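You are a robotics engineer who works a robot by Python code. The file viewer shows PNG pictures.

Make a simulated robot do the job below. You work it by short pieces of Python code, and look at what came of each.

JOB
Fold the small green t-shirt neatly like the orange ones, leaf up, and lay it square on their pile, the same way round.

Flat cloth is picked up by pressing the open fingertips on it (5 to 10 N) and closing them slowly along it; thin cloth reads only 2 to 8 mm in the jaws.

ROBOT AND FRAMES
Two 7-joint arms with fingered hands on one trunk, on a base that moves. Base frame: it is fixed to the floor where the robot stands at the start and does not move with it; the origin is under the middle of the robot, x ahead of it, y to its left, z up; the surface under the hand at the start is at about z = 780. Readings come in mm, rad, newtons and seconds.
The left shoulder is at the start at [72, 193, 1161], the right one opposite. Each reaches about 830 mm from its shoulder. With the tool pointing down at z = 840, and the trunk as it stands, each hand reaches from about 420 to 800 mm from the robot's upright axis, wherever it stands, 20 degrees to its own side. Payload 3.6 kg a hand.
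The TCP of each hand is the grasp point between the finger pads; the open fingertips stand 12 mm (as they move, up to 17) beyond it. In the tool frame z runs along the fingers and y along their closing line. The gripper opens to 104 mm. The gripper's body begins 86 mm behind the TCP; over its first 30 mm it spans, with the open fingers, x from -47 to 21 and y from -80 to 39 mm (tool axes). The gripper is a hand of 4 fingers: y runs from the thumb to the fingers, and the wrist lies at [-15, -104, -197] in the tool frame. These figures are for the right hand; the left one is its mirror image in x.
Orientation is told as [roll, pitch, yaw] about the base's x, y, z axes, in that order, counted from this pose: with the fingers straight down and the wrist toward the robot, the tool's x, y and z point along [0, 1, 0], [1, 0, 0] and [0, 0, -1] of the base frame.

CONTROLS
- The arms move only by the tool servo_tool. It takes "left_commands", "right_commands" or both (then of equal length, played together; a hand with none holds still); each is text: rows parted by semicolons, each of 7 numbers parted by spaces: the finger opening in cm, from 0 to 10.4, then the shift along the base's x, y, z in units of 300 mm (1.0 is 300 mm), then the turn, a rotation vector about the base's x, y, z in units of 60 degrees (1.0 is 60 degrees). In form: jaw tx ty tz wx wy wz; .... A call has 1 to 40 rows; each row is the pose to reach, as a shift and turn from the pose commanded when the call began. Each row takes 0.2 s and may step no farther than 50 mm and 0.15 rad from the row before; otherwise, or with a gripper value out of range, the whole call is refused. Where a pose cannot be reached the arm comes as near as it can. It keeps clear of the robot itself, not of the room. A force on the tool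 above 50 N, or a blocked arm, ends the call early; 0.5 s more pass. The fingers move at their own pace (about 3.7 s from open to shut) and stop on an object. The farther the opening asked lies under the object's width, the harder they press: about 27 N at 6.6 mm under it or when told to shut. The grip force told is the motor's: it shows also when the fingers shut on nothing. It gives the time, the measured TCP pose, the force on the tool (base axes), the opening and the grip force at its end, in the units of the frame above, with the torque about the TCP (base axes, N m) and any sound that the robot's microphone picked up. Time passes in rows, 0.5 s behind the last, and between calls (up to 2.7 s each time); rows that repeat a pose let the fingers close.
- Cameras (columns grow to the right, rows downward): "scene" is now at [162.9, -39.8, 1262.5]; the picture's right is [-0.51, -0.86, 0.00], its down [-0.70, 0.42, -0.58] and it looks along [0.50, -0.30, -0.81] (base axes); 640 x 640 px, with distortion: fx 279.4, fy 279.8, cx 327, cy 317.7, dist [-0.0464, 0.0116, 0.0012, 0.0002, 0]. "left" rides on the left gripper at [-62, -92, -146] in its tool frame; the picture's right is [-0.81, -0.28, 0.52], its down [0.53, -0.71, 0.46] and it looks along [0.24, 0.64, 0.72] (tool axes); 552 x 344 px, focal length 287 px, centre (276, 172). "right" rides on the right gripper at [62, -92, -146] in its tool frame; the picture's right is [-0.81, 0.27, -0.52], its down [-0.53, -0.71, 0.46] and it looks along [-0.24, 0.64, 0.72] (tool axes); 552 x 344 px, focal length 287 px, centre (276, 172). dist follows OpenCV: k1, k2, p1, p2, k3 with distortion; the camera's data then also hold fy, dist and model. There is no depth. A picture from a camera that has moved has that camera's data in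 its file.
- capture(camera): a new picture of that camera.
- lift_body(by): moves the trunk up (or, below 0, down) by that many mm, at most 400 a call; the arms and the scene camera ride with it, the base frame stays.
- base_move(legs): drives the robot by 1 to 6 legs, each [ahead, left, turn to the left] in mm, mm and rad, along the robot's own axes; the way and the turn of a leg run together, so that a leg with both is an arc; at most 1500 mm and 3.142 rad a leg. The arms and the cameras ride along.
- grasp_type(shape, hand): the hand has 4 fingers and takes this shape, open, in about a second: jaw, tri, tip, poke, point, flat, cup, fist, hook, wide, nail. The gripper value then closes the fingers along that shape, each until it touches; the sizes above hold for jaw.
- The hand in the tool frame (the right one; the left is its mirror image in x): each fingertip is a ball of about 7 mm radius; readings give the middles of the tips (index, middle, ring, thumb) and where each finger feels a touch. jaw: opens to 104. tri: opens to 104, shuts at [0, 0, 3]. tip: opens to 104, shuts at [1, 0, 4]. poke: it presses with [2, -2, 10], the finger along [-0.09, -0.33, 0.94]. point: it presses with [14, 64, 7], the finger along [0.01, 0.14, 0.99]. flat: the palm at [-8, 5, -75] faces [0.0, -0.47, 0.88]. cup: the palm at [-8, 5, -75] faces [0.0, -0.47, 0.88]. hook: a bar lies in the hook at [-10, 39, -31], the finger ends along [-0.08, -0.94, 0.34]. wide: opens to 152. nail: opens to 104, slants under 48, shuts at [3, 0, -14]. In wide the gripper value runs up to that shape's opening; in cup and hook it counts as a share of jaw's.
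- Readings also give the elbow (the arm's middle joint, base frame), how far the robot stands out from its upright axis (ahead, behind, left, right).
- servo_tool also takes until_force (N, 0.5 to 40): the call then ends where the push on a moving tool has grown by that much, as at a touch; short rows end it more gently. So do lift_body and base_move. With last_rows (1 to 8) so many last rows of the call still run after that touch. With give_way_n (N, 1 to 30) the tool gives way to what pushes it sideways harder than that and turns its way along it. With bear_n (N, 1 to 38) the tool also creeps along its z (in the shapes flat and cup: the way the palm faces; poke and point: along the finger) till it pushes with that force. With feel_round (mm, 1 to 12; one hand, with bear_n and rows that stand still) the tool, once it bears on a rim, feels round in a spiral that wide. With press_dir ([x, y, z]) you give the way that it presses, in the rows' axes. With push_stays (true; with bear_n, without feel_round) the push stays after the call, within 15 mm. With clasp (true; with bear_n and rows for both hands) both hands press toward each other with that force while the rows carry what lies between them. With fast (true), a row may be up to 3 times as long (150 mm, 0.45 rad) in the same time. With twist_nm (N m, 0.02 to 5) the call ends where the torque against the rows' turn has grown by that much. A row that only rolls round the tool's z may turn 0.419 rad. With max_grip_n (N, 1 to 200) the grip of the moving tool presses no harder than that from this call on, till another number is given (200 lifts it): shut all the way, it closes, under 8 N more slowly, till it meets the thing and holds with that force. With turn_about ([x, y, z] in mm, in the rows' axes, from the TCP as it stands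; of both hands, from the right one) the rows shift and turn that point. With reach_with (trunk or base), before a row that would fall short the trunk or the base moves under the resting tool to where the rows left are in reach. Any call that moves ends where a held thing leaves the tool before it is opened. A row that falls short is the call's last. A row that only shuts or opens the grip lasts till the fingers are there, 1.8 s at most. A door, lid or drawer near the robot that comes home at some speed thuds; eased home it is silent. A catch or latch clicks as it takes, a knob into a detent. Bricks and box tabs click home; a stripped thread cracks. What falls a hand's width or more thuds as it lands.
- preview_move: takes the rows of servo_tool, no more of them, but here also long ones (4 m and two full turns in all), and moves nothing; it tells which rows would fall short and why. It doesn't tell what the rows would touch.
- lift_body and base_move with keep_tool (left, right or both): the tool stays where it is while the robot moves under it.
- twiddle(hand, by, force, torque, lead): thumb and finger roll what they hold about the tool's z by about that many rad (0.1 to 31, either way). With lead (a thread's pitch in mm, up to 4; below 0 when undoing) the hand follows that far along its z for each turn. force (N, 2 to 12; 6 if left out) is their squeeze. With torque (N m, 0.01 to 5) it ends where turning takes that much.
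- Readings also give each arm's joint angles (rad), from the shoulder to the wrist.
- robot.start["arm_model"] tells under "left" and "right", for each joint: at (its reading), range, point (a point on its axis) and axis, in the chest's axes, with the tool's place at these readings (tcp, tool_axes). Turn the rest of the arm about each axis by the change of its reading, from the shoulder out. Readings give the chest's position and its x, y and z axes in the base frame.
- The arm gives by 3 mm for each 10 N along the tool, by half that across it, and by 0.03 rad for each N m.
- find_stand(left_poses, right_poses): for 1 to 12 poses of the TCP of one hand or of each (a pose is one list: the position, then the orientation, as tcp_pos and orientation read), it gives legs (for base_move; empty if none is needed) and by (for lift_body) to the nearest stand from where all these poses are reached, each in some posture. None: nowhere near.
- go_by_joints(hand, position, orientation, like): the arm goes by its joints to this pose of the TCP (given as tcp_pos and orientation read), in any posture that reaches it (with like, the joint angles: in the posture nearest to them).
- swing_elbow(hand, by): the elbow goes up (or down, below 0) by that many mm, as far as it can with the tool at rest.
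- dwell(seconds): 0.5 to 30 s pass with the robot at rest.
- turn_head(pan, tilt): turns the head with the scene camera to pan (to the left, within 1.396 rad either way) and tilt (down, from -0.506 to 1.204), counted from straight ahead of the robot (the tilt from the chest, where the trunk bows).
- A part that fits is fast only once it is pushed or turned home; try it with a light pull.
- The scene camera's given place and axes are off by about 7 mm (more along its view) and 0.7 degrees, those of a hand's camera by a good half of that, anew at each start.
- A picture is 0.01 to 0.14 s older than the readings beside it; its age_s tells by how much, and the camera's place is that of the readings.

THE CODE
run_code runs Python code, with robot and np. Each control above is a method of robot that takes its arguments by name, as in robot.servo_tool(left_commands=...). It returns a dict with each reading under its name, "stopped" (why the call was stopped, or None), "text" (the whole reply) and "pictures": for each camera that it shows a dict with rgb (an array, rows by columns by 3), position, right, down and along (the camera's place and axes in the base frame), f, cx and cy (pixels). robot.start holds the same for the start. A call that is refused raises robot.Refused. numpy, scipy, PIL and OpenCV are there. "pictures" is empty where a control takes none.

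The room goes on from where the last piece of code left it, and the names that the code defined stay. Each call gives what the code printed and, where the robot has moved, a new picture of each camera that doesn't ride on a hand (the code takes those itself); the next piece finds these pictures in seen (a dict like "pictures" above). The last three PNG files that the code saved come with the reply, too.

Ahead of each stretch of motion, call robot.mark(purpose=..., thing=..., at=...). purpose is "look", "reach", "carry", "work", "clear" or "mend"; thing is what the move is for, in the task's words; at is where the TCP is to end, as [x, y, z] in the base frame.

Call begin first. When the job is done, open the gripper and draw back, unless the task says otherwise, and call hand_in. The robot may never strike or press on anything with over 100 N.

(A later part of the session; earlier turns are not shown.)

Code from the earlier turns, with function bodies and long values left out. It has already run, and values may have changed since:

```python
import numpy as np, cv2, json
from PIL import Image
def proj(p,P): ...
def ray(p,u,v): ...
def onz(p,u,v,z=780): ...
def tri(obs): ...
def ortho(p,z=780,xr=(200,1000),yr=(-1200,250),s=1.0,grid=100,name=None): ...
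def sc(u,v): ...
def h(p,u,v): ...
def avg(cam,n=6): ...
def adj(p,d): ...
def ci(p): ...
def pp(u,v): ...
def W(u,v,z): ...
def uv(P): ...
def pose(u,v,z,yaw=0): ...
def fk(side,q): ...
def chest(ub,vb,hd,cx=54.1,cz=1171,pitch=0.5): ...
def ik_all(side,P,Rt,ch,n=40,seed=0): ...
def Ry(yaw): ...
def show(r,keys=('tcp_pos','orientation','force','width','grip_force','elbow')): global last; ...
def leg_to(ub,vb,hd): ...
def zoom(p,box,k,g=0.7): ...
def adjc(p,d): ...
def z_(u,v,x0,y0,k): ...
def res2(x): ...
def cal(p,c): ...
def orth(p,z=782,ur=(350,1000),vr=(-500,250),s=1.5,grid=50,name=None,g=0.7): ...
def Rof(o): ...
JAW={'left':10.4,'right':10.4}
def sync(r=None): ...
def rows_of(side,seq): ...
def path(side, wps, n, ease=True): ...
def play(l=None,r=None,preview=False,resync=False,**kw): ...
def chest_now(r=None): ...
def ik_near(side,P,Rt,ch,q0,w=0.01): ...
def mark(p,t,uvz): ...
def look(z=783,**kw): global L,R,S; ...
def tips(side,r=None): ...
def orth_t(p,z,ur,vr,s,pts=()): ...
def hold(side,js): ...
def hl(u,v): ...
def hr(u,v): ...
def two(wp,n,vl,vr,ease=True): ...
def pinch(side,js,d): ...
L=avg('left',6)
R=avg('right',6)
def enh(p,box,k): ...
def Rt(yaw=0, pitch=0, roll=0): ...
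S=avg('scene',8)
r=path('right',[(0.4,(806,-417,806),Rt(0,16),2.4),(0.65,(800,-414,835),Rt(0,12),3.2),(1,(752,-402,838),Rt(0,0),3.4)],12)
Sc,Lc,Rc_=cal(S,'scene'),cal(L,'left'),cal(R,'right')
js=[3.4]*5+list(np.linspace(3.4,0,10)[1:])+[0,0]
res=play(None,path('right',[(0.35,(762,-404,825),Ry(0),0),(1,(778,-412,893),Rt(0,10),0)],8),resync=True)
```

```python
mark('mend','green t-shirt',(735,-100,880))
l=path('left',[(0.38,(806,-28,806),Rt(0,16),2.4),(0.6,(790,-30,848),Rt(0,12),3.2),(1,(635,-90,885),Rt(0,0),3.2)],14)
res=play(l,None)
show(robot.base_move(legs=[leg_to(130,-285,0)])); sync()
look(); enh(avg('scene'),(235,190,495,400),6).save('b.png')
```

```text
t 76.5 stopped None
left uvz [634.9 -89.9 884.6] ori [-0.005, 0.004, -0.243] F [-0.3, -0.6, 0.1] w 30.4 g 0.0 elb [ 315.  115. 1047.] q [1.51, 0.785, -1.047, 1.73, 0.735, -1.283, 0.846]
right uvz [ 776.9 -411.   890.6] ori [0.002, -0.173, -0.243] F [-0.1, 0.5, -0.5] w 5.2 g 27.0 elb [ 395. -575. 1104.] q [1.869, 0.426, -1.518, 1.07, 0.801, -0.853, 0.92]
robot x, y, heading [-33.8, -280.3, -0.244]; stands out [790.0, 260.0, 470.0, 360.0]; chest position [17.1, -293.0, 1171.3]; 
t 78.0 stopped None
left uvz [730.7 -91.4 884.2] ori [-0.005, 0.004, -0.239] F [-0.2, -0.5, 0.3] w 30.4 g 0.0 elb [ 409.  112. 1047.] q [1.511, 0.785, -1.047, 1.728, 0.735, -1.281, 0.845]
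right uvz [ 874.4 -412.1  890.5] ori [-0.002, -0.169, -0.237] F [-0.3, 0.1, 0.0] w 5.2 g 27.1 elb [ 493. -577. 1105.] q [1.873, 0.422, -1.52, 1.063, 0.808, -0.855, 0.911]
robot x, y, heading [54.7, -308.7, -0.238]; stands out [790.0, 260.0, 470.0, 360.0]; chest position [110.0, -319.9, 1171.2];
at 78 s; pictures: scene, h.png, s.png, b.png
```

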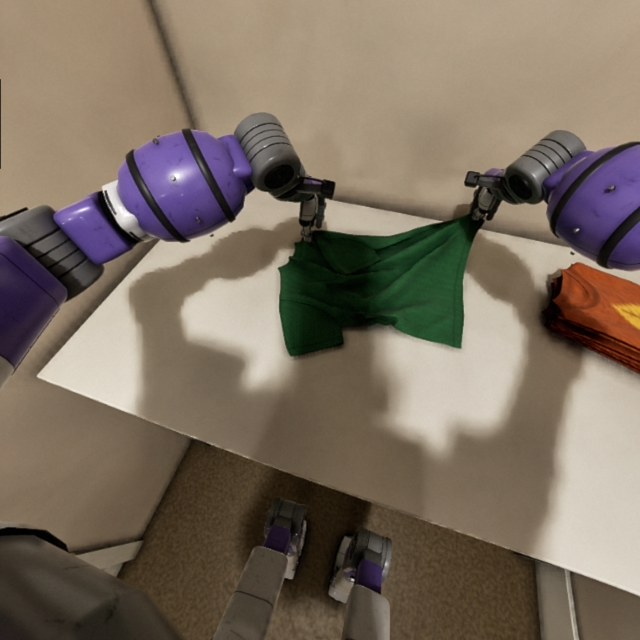

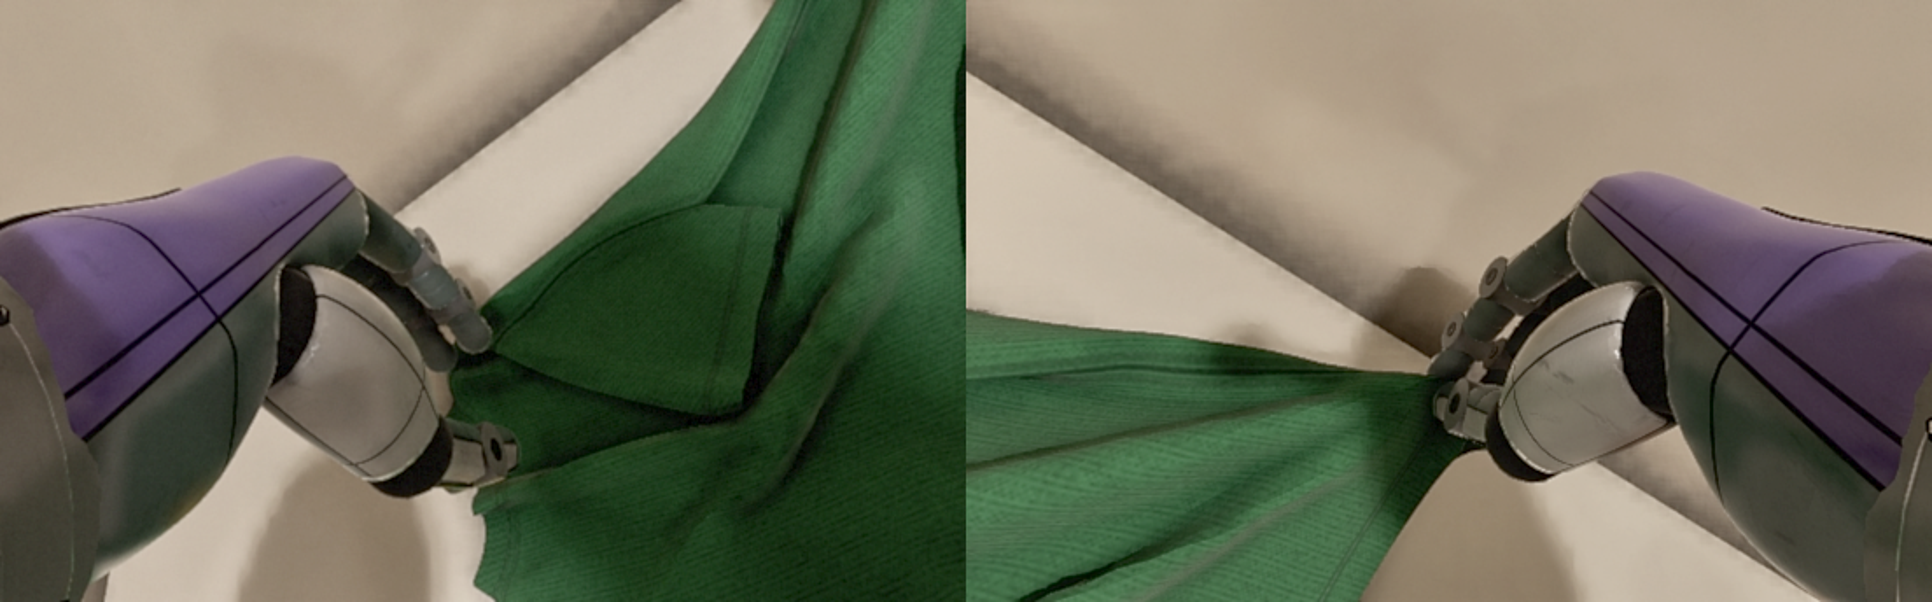

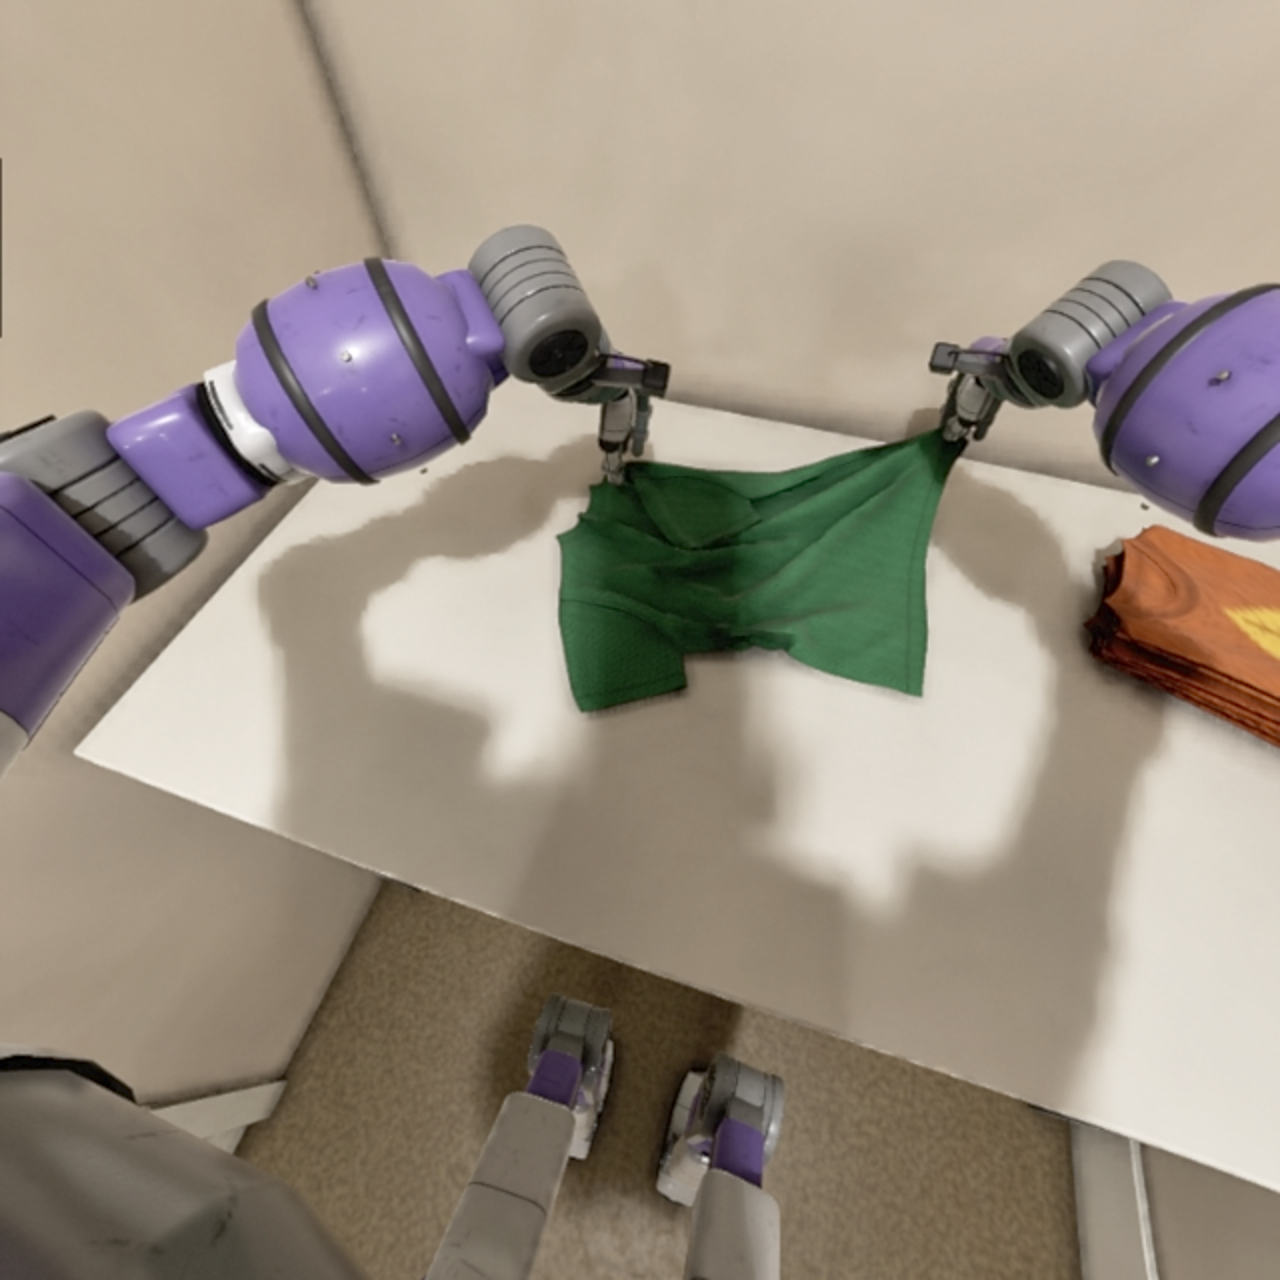

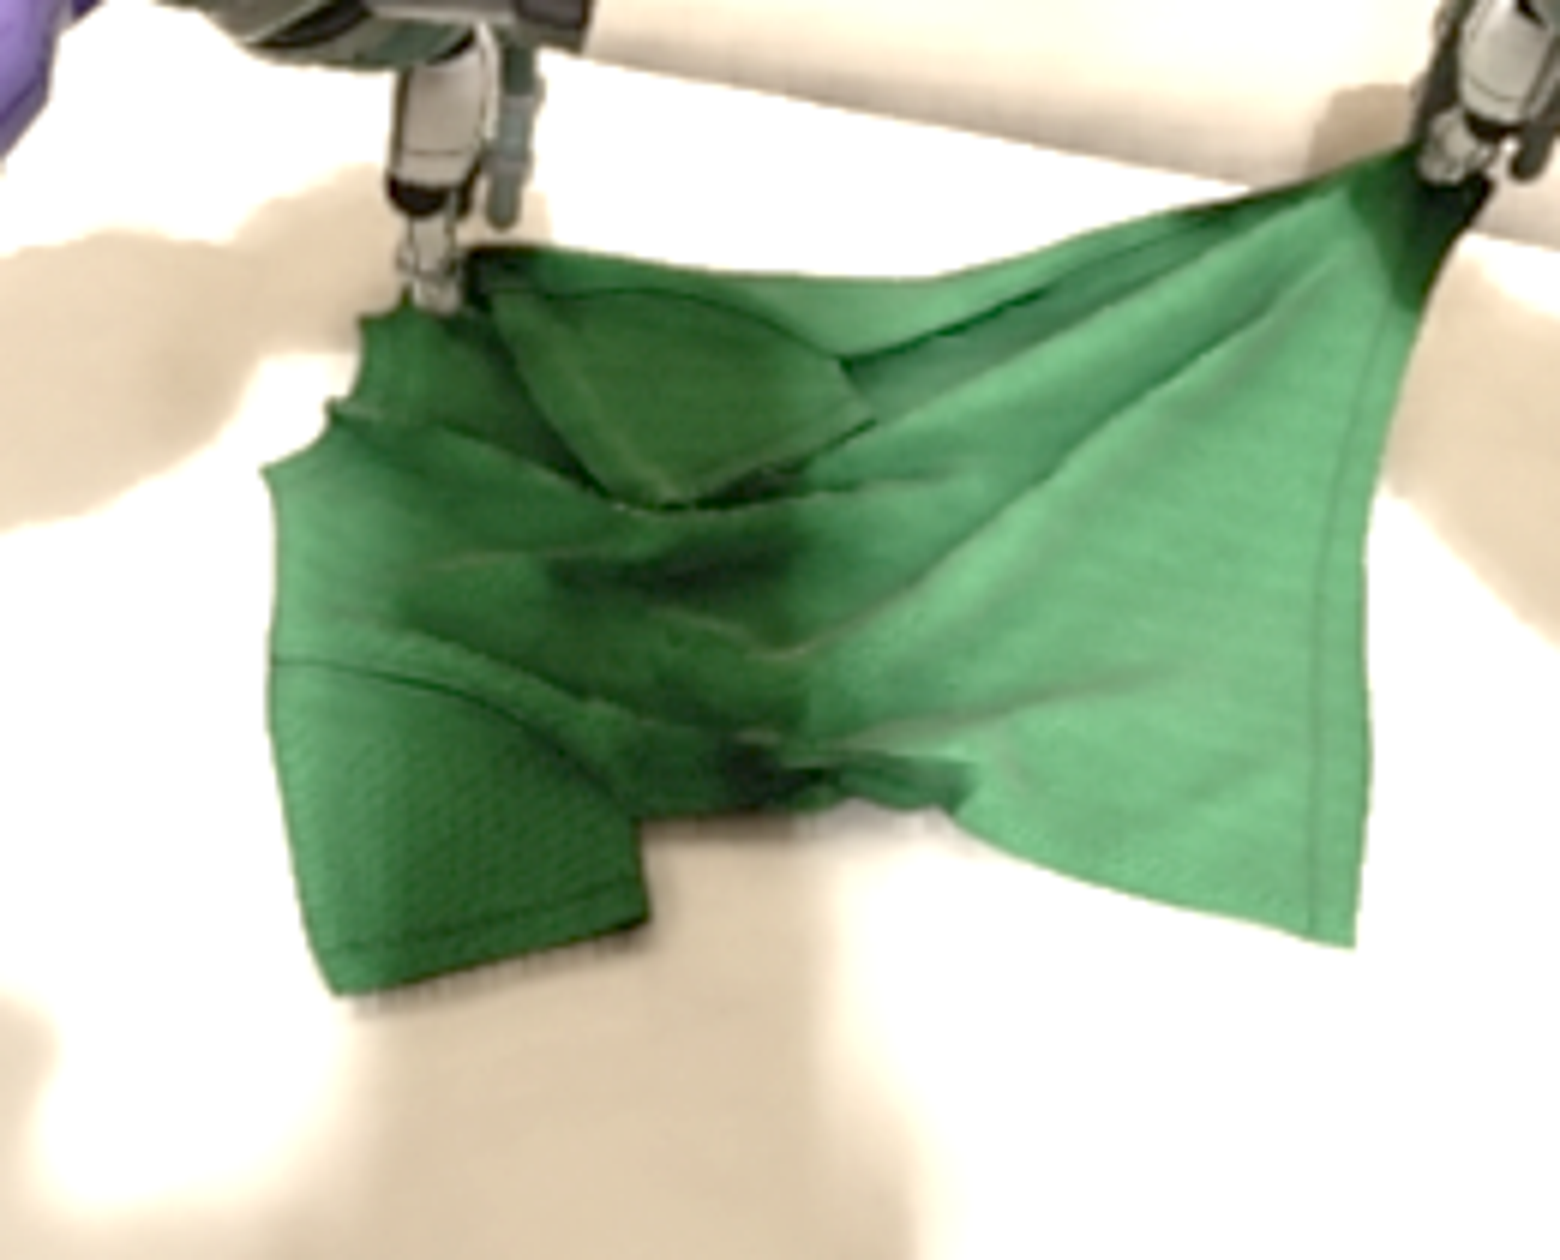

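```python
Sc,Lc,Rc_=cal(S,'scene'),cal(L,'left'),cal(R,'right')
for n,a,b in [('tip',(675,505),(742,412)),('sh',(490,290),(495,352)),('low',(877,422),(785,210)),('armpit',(838,358),(708,203)),('neck mid',(328,402),(474,513)),('near neck',(263,469),(474,583))]:
    X,e=tri([(Sc,*z_(*a,235,190,6)),(Lc,*hl(*b))]); print(n,uv(X).round(),np.round(e,1))
orth(Sc,786,ur=(420,950),vr=(-560,100),s=2,name='b.png')
orth(Lc,800,ur=(620,880),vr=(-280,30),s=4,name='a.png',g=0.5)
```

```text
tip [ 710. -173.  805.] [4.5 4.5]
sh [791. -80. 815.] [0.9 0.9]
low [ 784. -239.  798.] [0.9 0.9]
armpit [ 813. -217.  798.] [0.1 0.1]
neck mid [722. -38. 806.] [0.8 0.8]
near neck [699. -18. 787.] [0.7 0.7]
at 78 s; pictures: b.png, a.png
```

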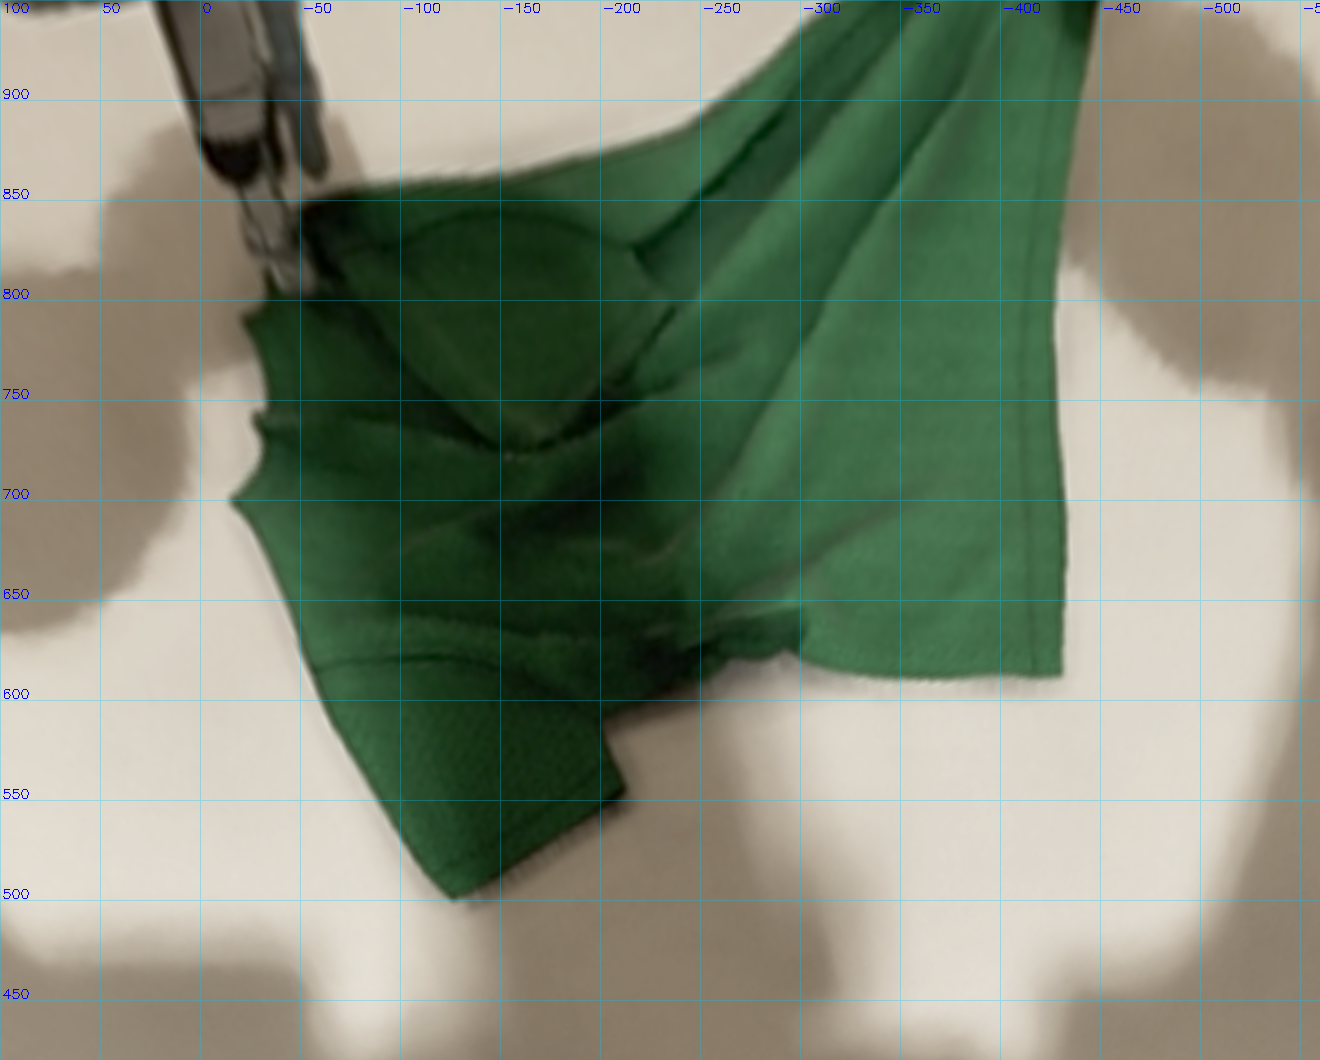

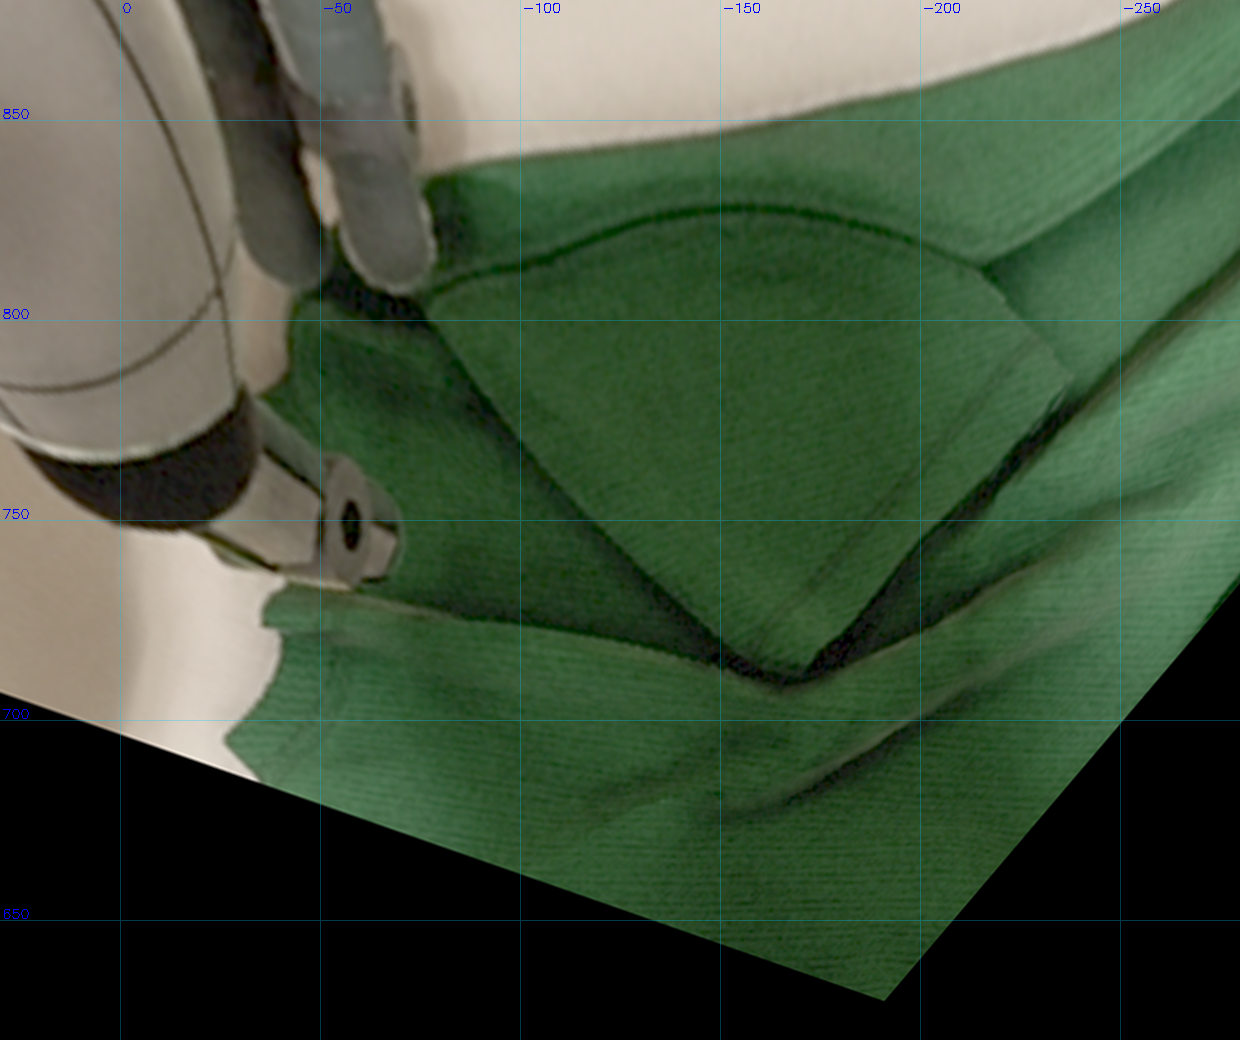

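```python
mark('reach','green t-shirt',(743,-157,798))
play(path('left',[(0.6,(742,-150,838),Ry(0),3.2),(1,(743,-157,808),Ry(0),3.2)],8),None)
js=[3.2]*6+list(np.linspace(3.2,0,9)[1:])+[0,0]
res=play(hold('left',js),None,bear_n=4,resync=True)
print(res['left_fingertips'])
mark('work','green t-shirt',(775,-140,870))
res=play(path('left',[(0.4,(748,-154,830),Ry(0),0),(1,(775,-140,872),Rt(0,5),0)],7),None,resync=True)
look(); enh(avg('scene'),(235,190,495,400),6).save('b.png')
```

```text
t 79.9 stopped None
left uvz [ 742.9 -156.8  808.1] ori [-0.002, -0.003, -0.239] F [-0.4, -0.4, 0.2] w 30.4 g 0.1 elb [ 428.   57. 1006.] q [1.424, 0.574, -1.119, 1.56, 0.534, -1.203, 0.934]
right uvz [ 874.4 -412.   891. ] ori [-0.002, -0.169, -0.237] F [0.2, 0.2, -0.4] w 5.2 g 26.8 elb [ 493. -577. 1105.] q [1.873, 0.422, -1.52, 1.063, 0.808, -0.855, 0.911]
robot x, y, heading [55.1, -308.8, -0.238]; stands out [790.0, 260.0, 420.0, 360.0]; chest position [109.7, -319.8, 1171.3]; 
t 85.8 stopped stopped in row 16 (left hand): the held thing left the tool; the commanded pose is now the measured one
left uvz [ 743.6 -157.2  795.5] ori [-0.004, -0.005, -0.239] F [-0.7, -0.3, 4.7] w 0.0 g 0.1 elb [ 426.   54. 1000.] q [1.403, 0.564, -1.121, 1.534, 0.513, -1.171, 0.932]
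right uvz [ 874.  -412.1  891.3] ori [-0.002, -0.171, -0.237] F [0.1, 0.3, -0.2] w 5.2 g 27.2 elb [ 493. -577. 1105.] q [1.873, 0.422, -1.52, 1.063, 0.808, -0.855, 0.911]
robot x, y, heading [55.1, -308.9, -0.238]; stands out [790.0, 260.0, 410.0, 360.0]; chest position [109.3, -319.7, 1171.3]; 
[[-6.4, 5.6, 4.9], [11.1, 4.4, 3.5], [26.9, -0.9, 0.5], [1.1, -1.5, 2.9]]
t 88.1 stopped None
left uvz [ 775.3 -139.3  869.7] ori [0.005, -0.085, -0.239] F [-0.3, -0.2, 0.0] w 0.0 g 3.1 elb [ 437.   63. 1027.] q [1.499, 0.593, -1.051, 1.564, 0.557, -1.223, 0.862]
right uvz [ 874.3 -412.   891. ] ori [-0.002, -0.169, -0.237] F [0.0, 0.2, -0.3] w 5.2 g 27.1 elb [ 493. -577. 1105.] q [1.873, 0.422, -1.52, 1.063, 0.808, -0.855, 0.911]
robot x, y, heading [55.1, -308.8, -0.238]; stands out [790.0, 260.0, 420.0, 360.0]; chest position [109.7, -319.8, 1171.3];
at 88 s; pictures: scene, h.png, s.png, b.png
```

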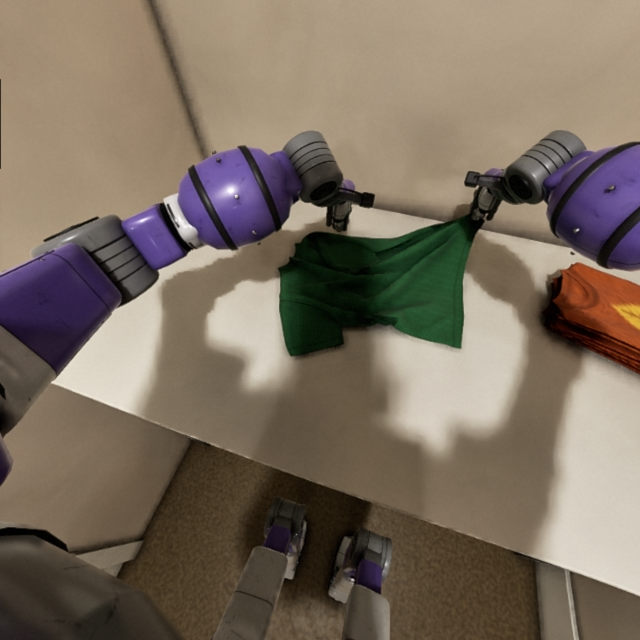

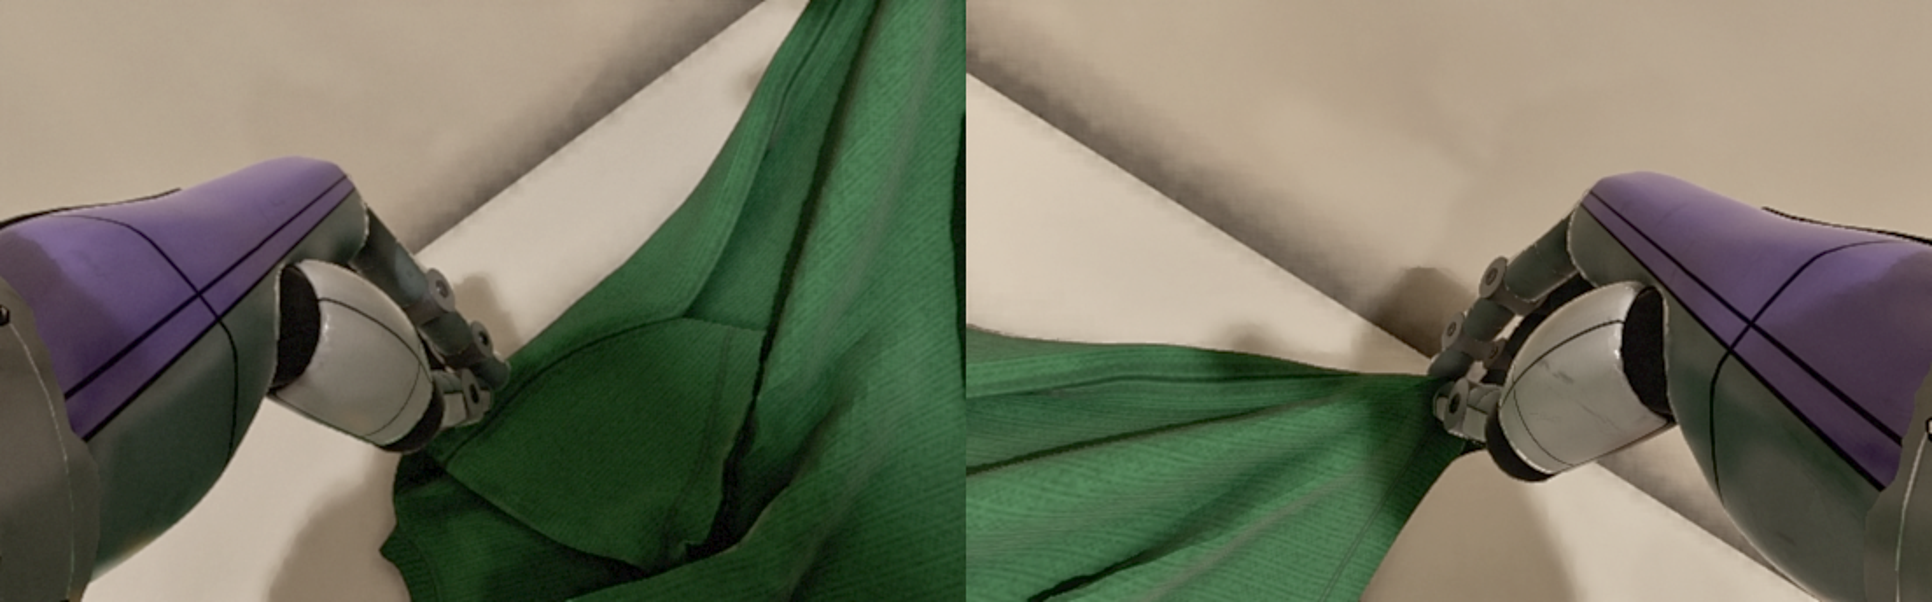

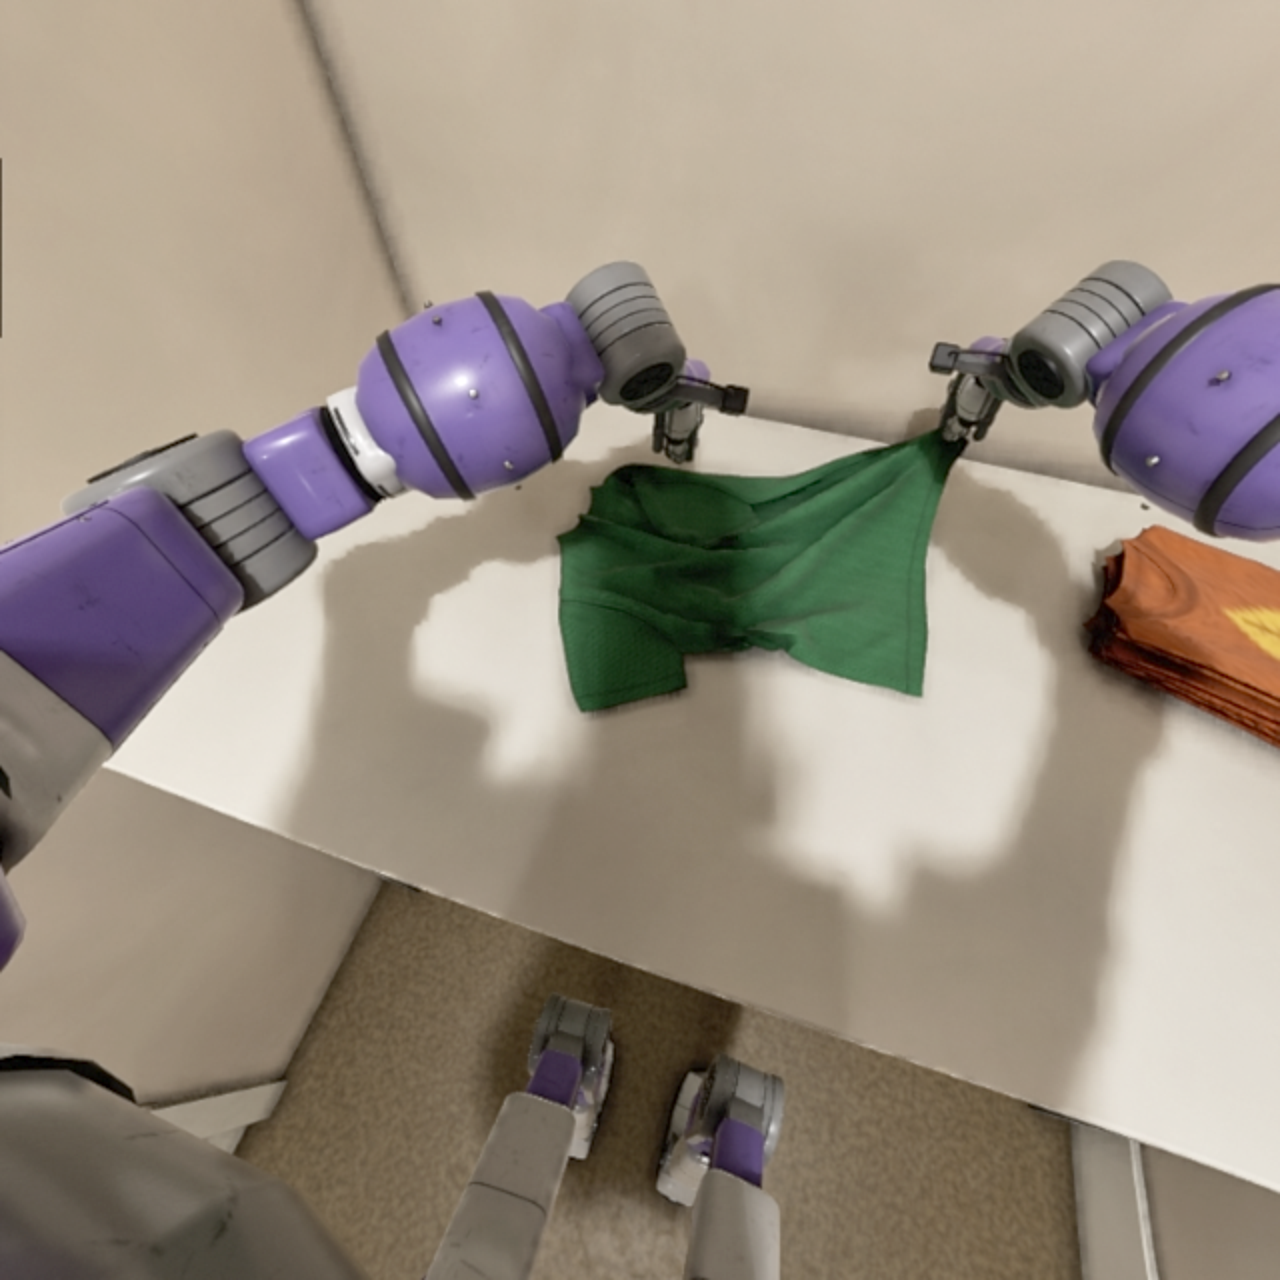

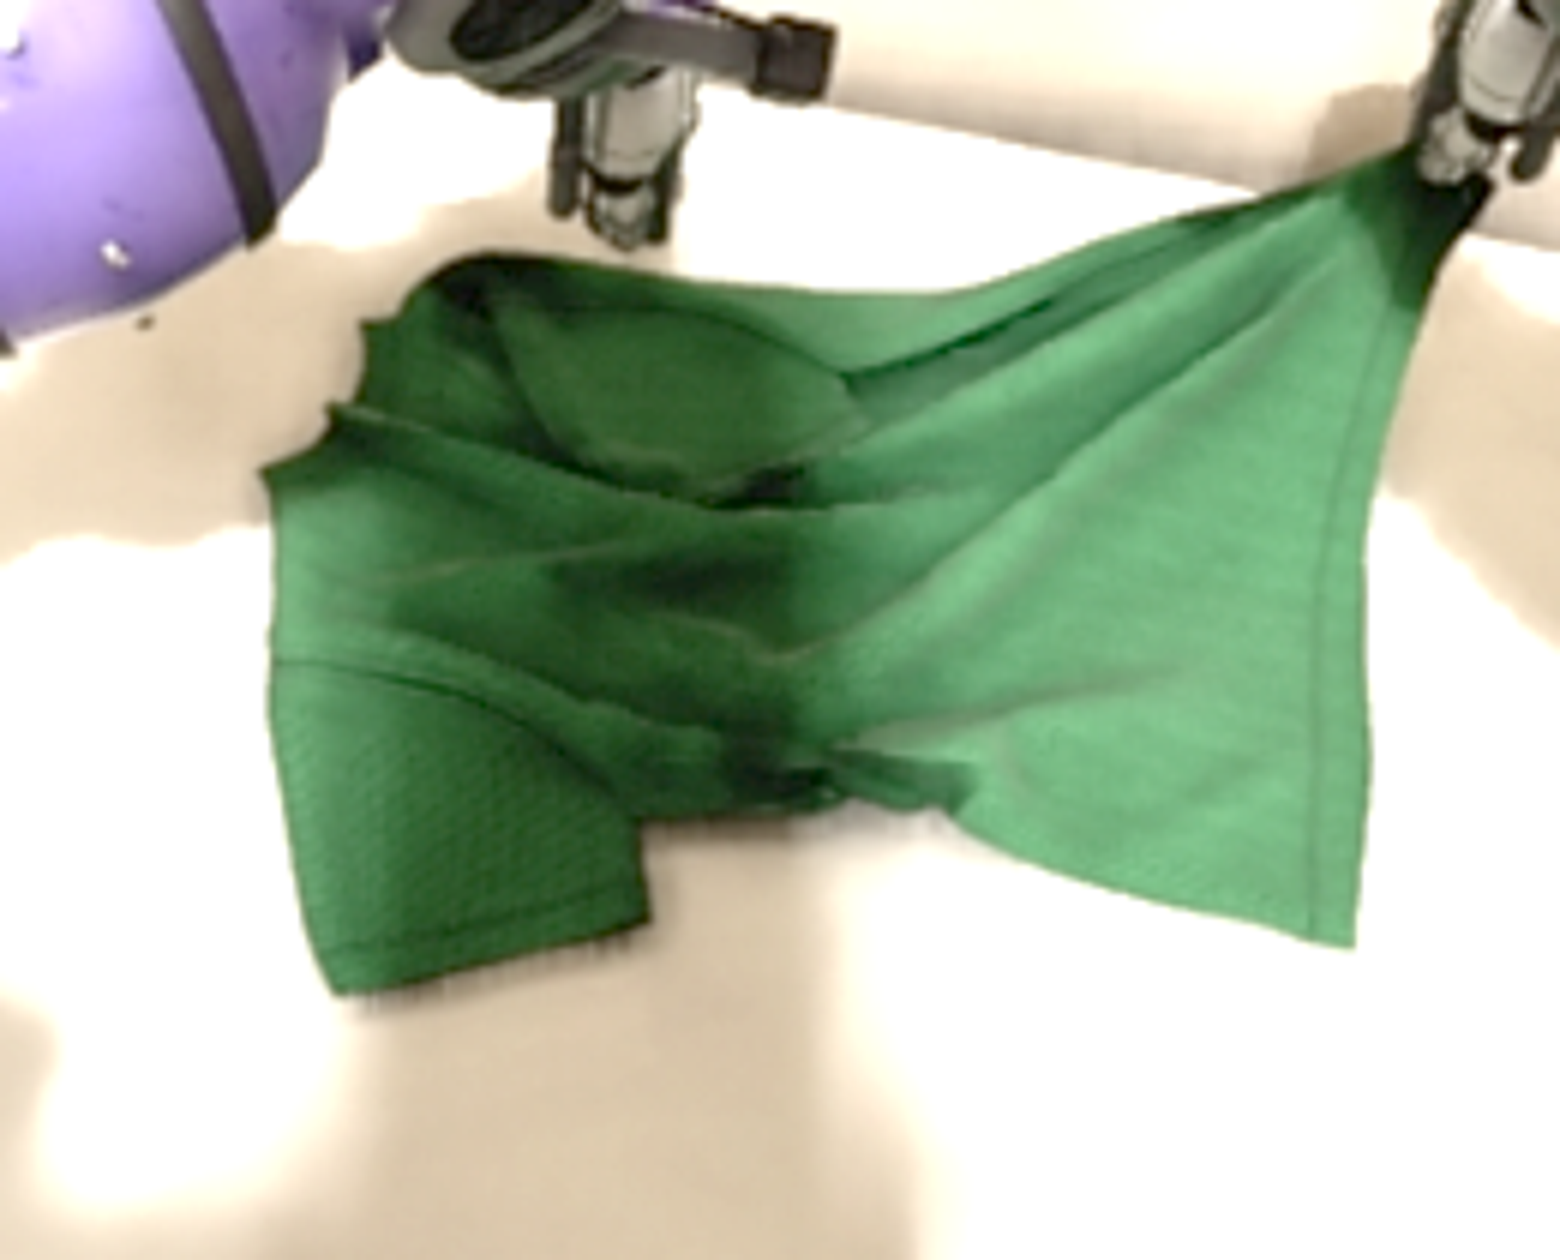

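```python
L=avg('left',6); Lc=cal(L,'left'); Sc=cal(avg('scene',6),'scene')
Image.fromarray(np.hstack([orth(p,797,ur=(650,880),vr=(-270,-20),s=3.6,g=0.45) for p in (Lc,Sc)])).save('a.png')
```

```text
at 88 s; pictures: a.png
```

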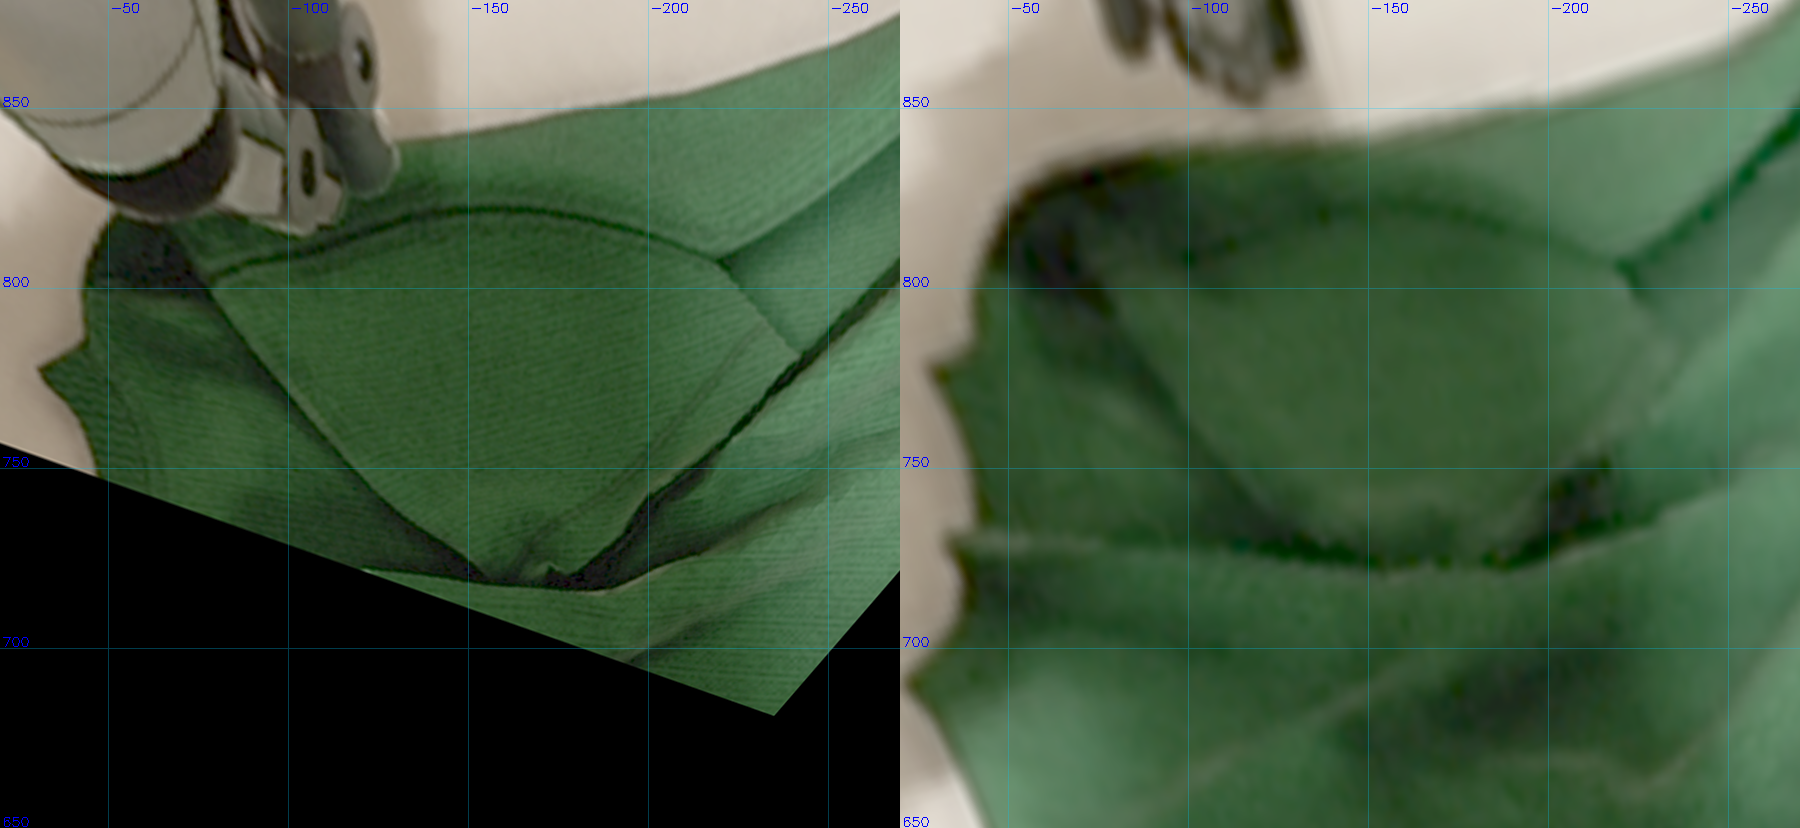

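```python
mark('mend','green t-shirt',(762,-131,797))
JAW['left']=0
play(path('left',[(0.65,(765,-132,840),Ry(36),4.2),(1,(762,-131,808),Ry(40),4.2)],11),None)
js=[4.2]*6+list(np.linspace(4.2,0,12)[1:])+[0,0]
res=play(hold('left',js),None,bear_n=6.5,resync=True)
print(res['left_fingertips'])
if not res['stopped']:
    mark('work','green t-shirt',(790,-115,860))
    res=play(path('left',[(0.4,(768,-128,828),Ry(40),0),(1,(790,-115,862),Ry(36),0)],6),None,resync=True)
look(); enh(avg('scene'),(235,190,495,400),6).save('b.png')
```

```text
t 91.0 stopped None
left uvz [ 761.8 -131.2  808.3] ori [-0.003, -0.002, 0.455] F [-0.4, -0.5, 0.3] w 41.5 g 0.0 elb [ 452.    2. 1000.] q [1.454, 0.38, -1.073, 1.347, 0.321, -1.581, 1.463]
right uvz [ 874.3 -411.9  890.8] ori [-0.002, -0.169, -0.237] F [-0.3, 0.2, -0.4] w 5.2 g 26.7 elb [ 493. -577. 1105.] q [1.873, 0.422, -1.52, 1.063, 0.808, -0.855, 0.911]
robot x, y, heading [55.1, -308.8, -0.238]; stands out [790.0, 260.0, 360.0, 360.0]; chest position [109.8, -319.9, 1171.1]; 
t 97.3 stopped None
left uvz [ 762.2 -131.3  793.9] ori [-0.007, -0.005, 0.457] F [-1.2, 0.9, 6.8] w 8.7 g 27.3 elb [449.  -1. 994.] q [1.433, 0.37, -1.077, 1.316, 0.298, -1.545, 1.471]
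right uvz [ 873.9 -411.9  891.4] ori [-0.002, -0.171, -0.237] F [-0.2, 0.3, -0.5] w 5.2 g 27.1 elb [ 493. -577. 1105.] q [1.873, 0.422, -1.518, 1.063, 0.808, -0.855, 0.911]
robot x, y, heading [55.1, -308.8, -0.238]; stands out [790.0, 260.0, 360.0, 360.0]; chest position [109.1, -319.6, 1171.2]; 
[[-9.2, 10.4, 3.2], [11.3, 12.2, 2.7], [26.5, 7.6, 0.8], [-2.1, -4.6, 0.7]]
t 99.1 stopped None
left uvz [ 789.8 -115.5  858.6] ori [0.005, 0.002, 0.381] F [-0.5, -0.5, 0.1] w 4.1 g 27.0 elb [ 465.    6. 1025.] q [1.546, 0.391, -1.014, 1.299, 0.382, -1.569, 1.29]
right uvz [ 874.3 -412.1  891. ] ori [-0.002, -0.169, -0.237] F [-0.2, 0.0, 0.0] w 5.2 g 27.0 elb [ 493. -577. 1105.] q [1.873, 0.422, -1.518, 1.063, 0.808, -0.855, 0.911]
robot x, y, heading [55.1, -308.8, -0.238]; stands out [790.0, 260.0, 370.0, 360.0]; chest position [109.8, -319.8, 1171.1];
at 100 s; pictures: scene, h.png, s.png, b.png
```

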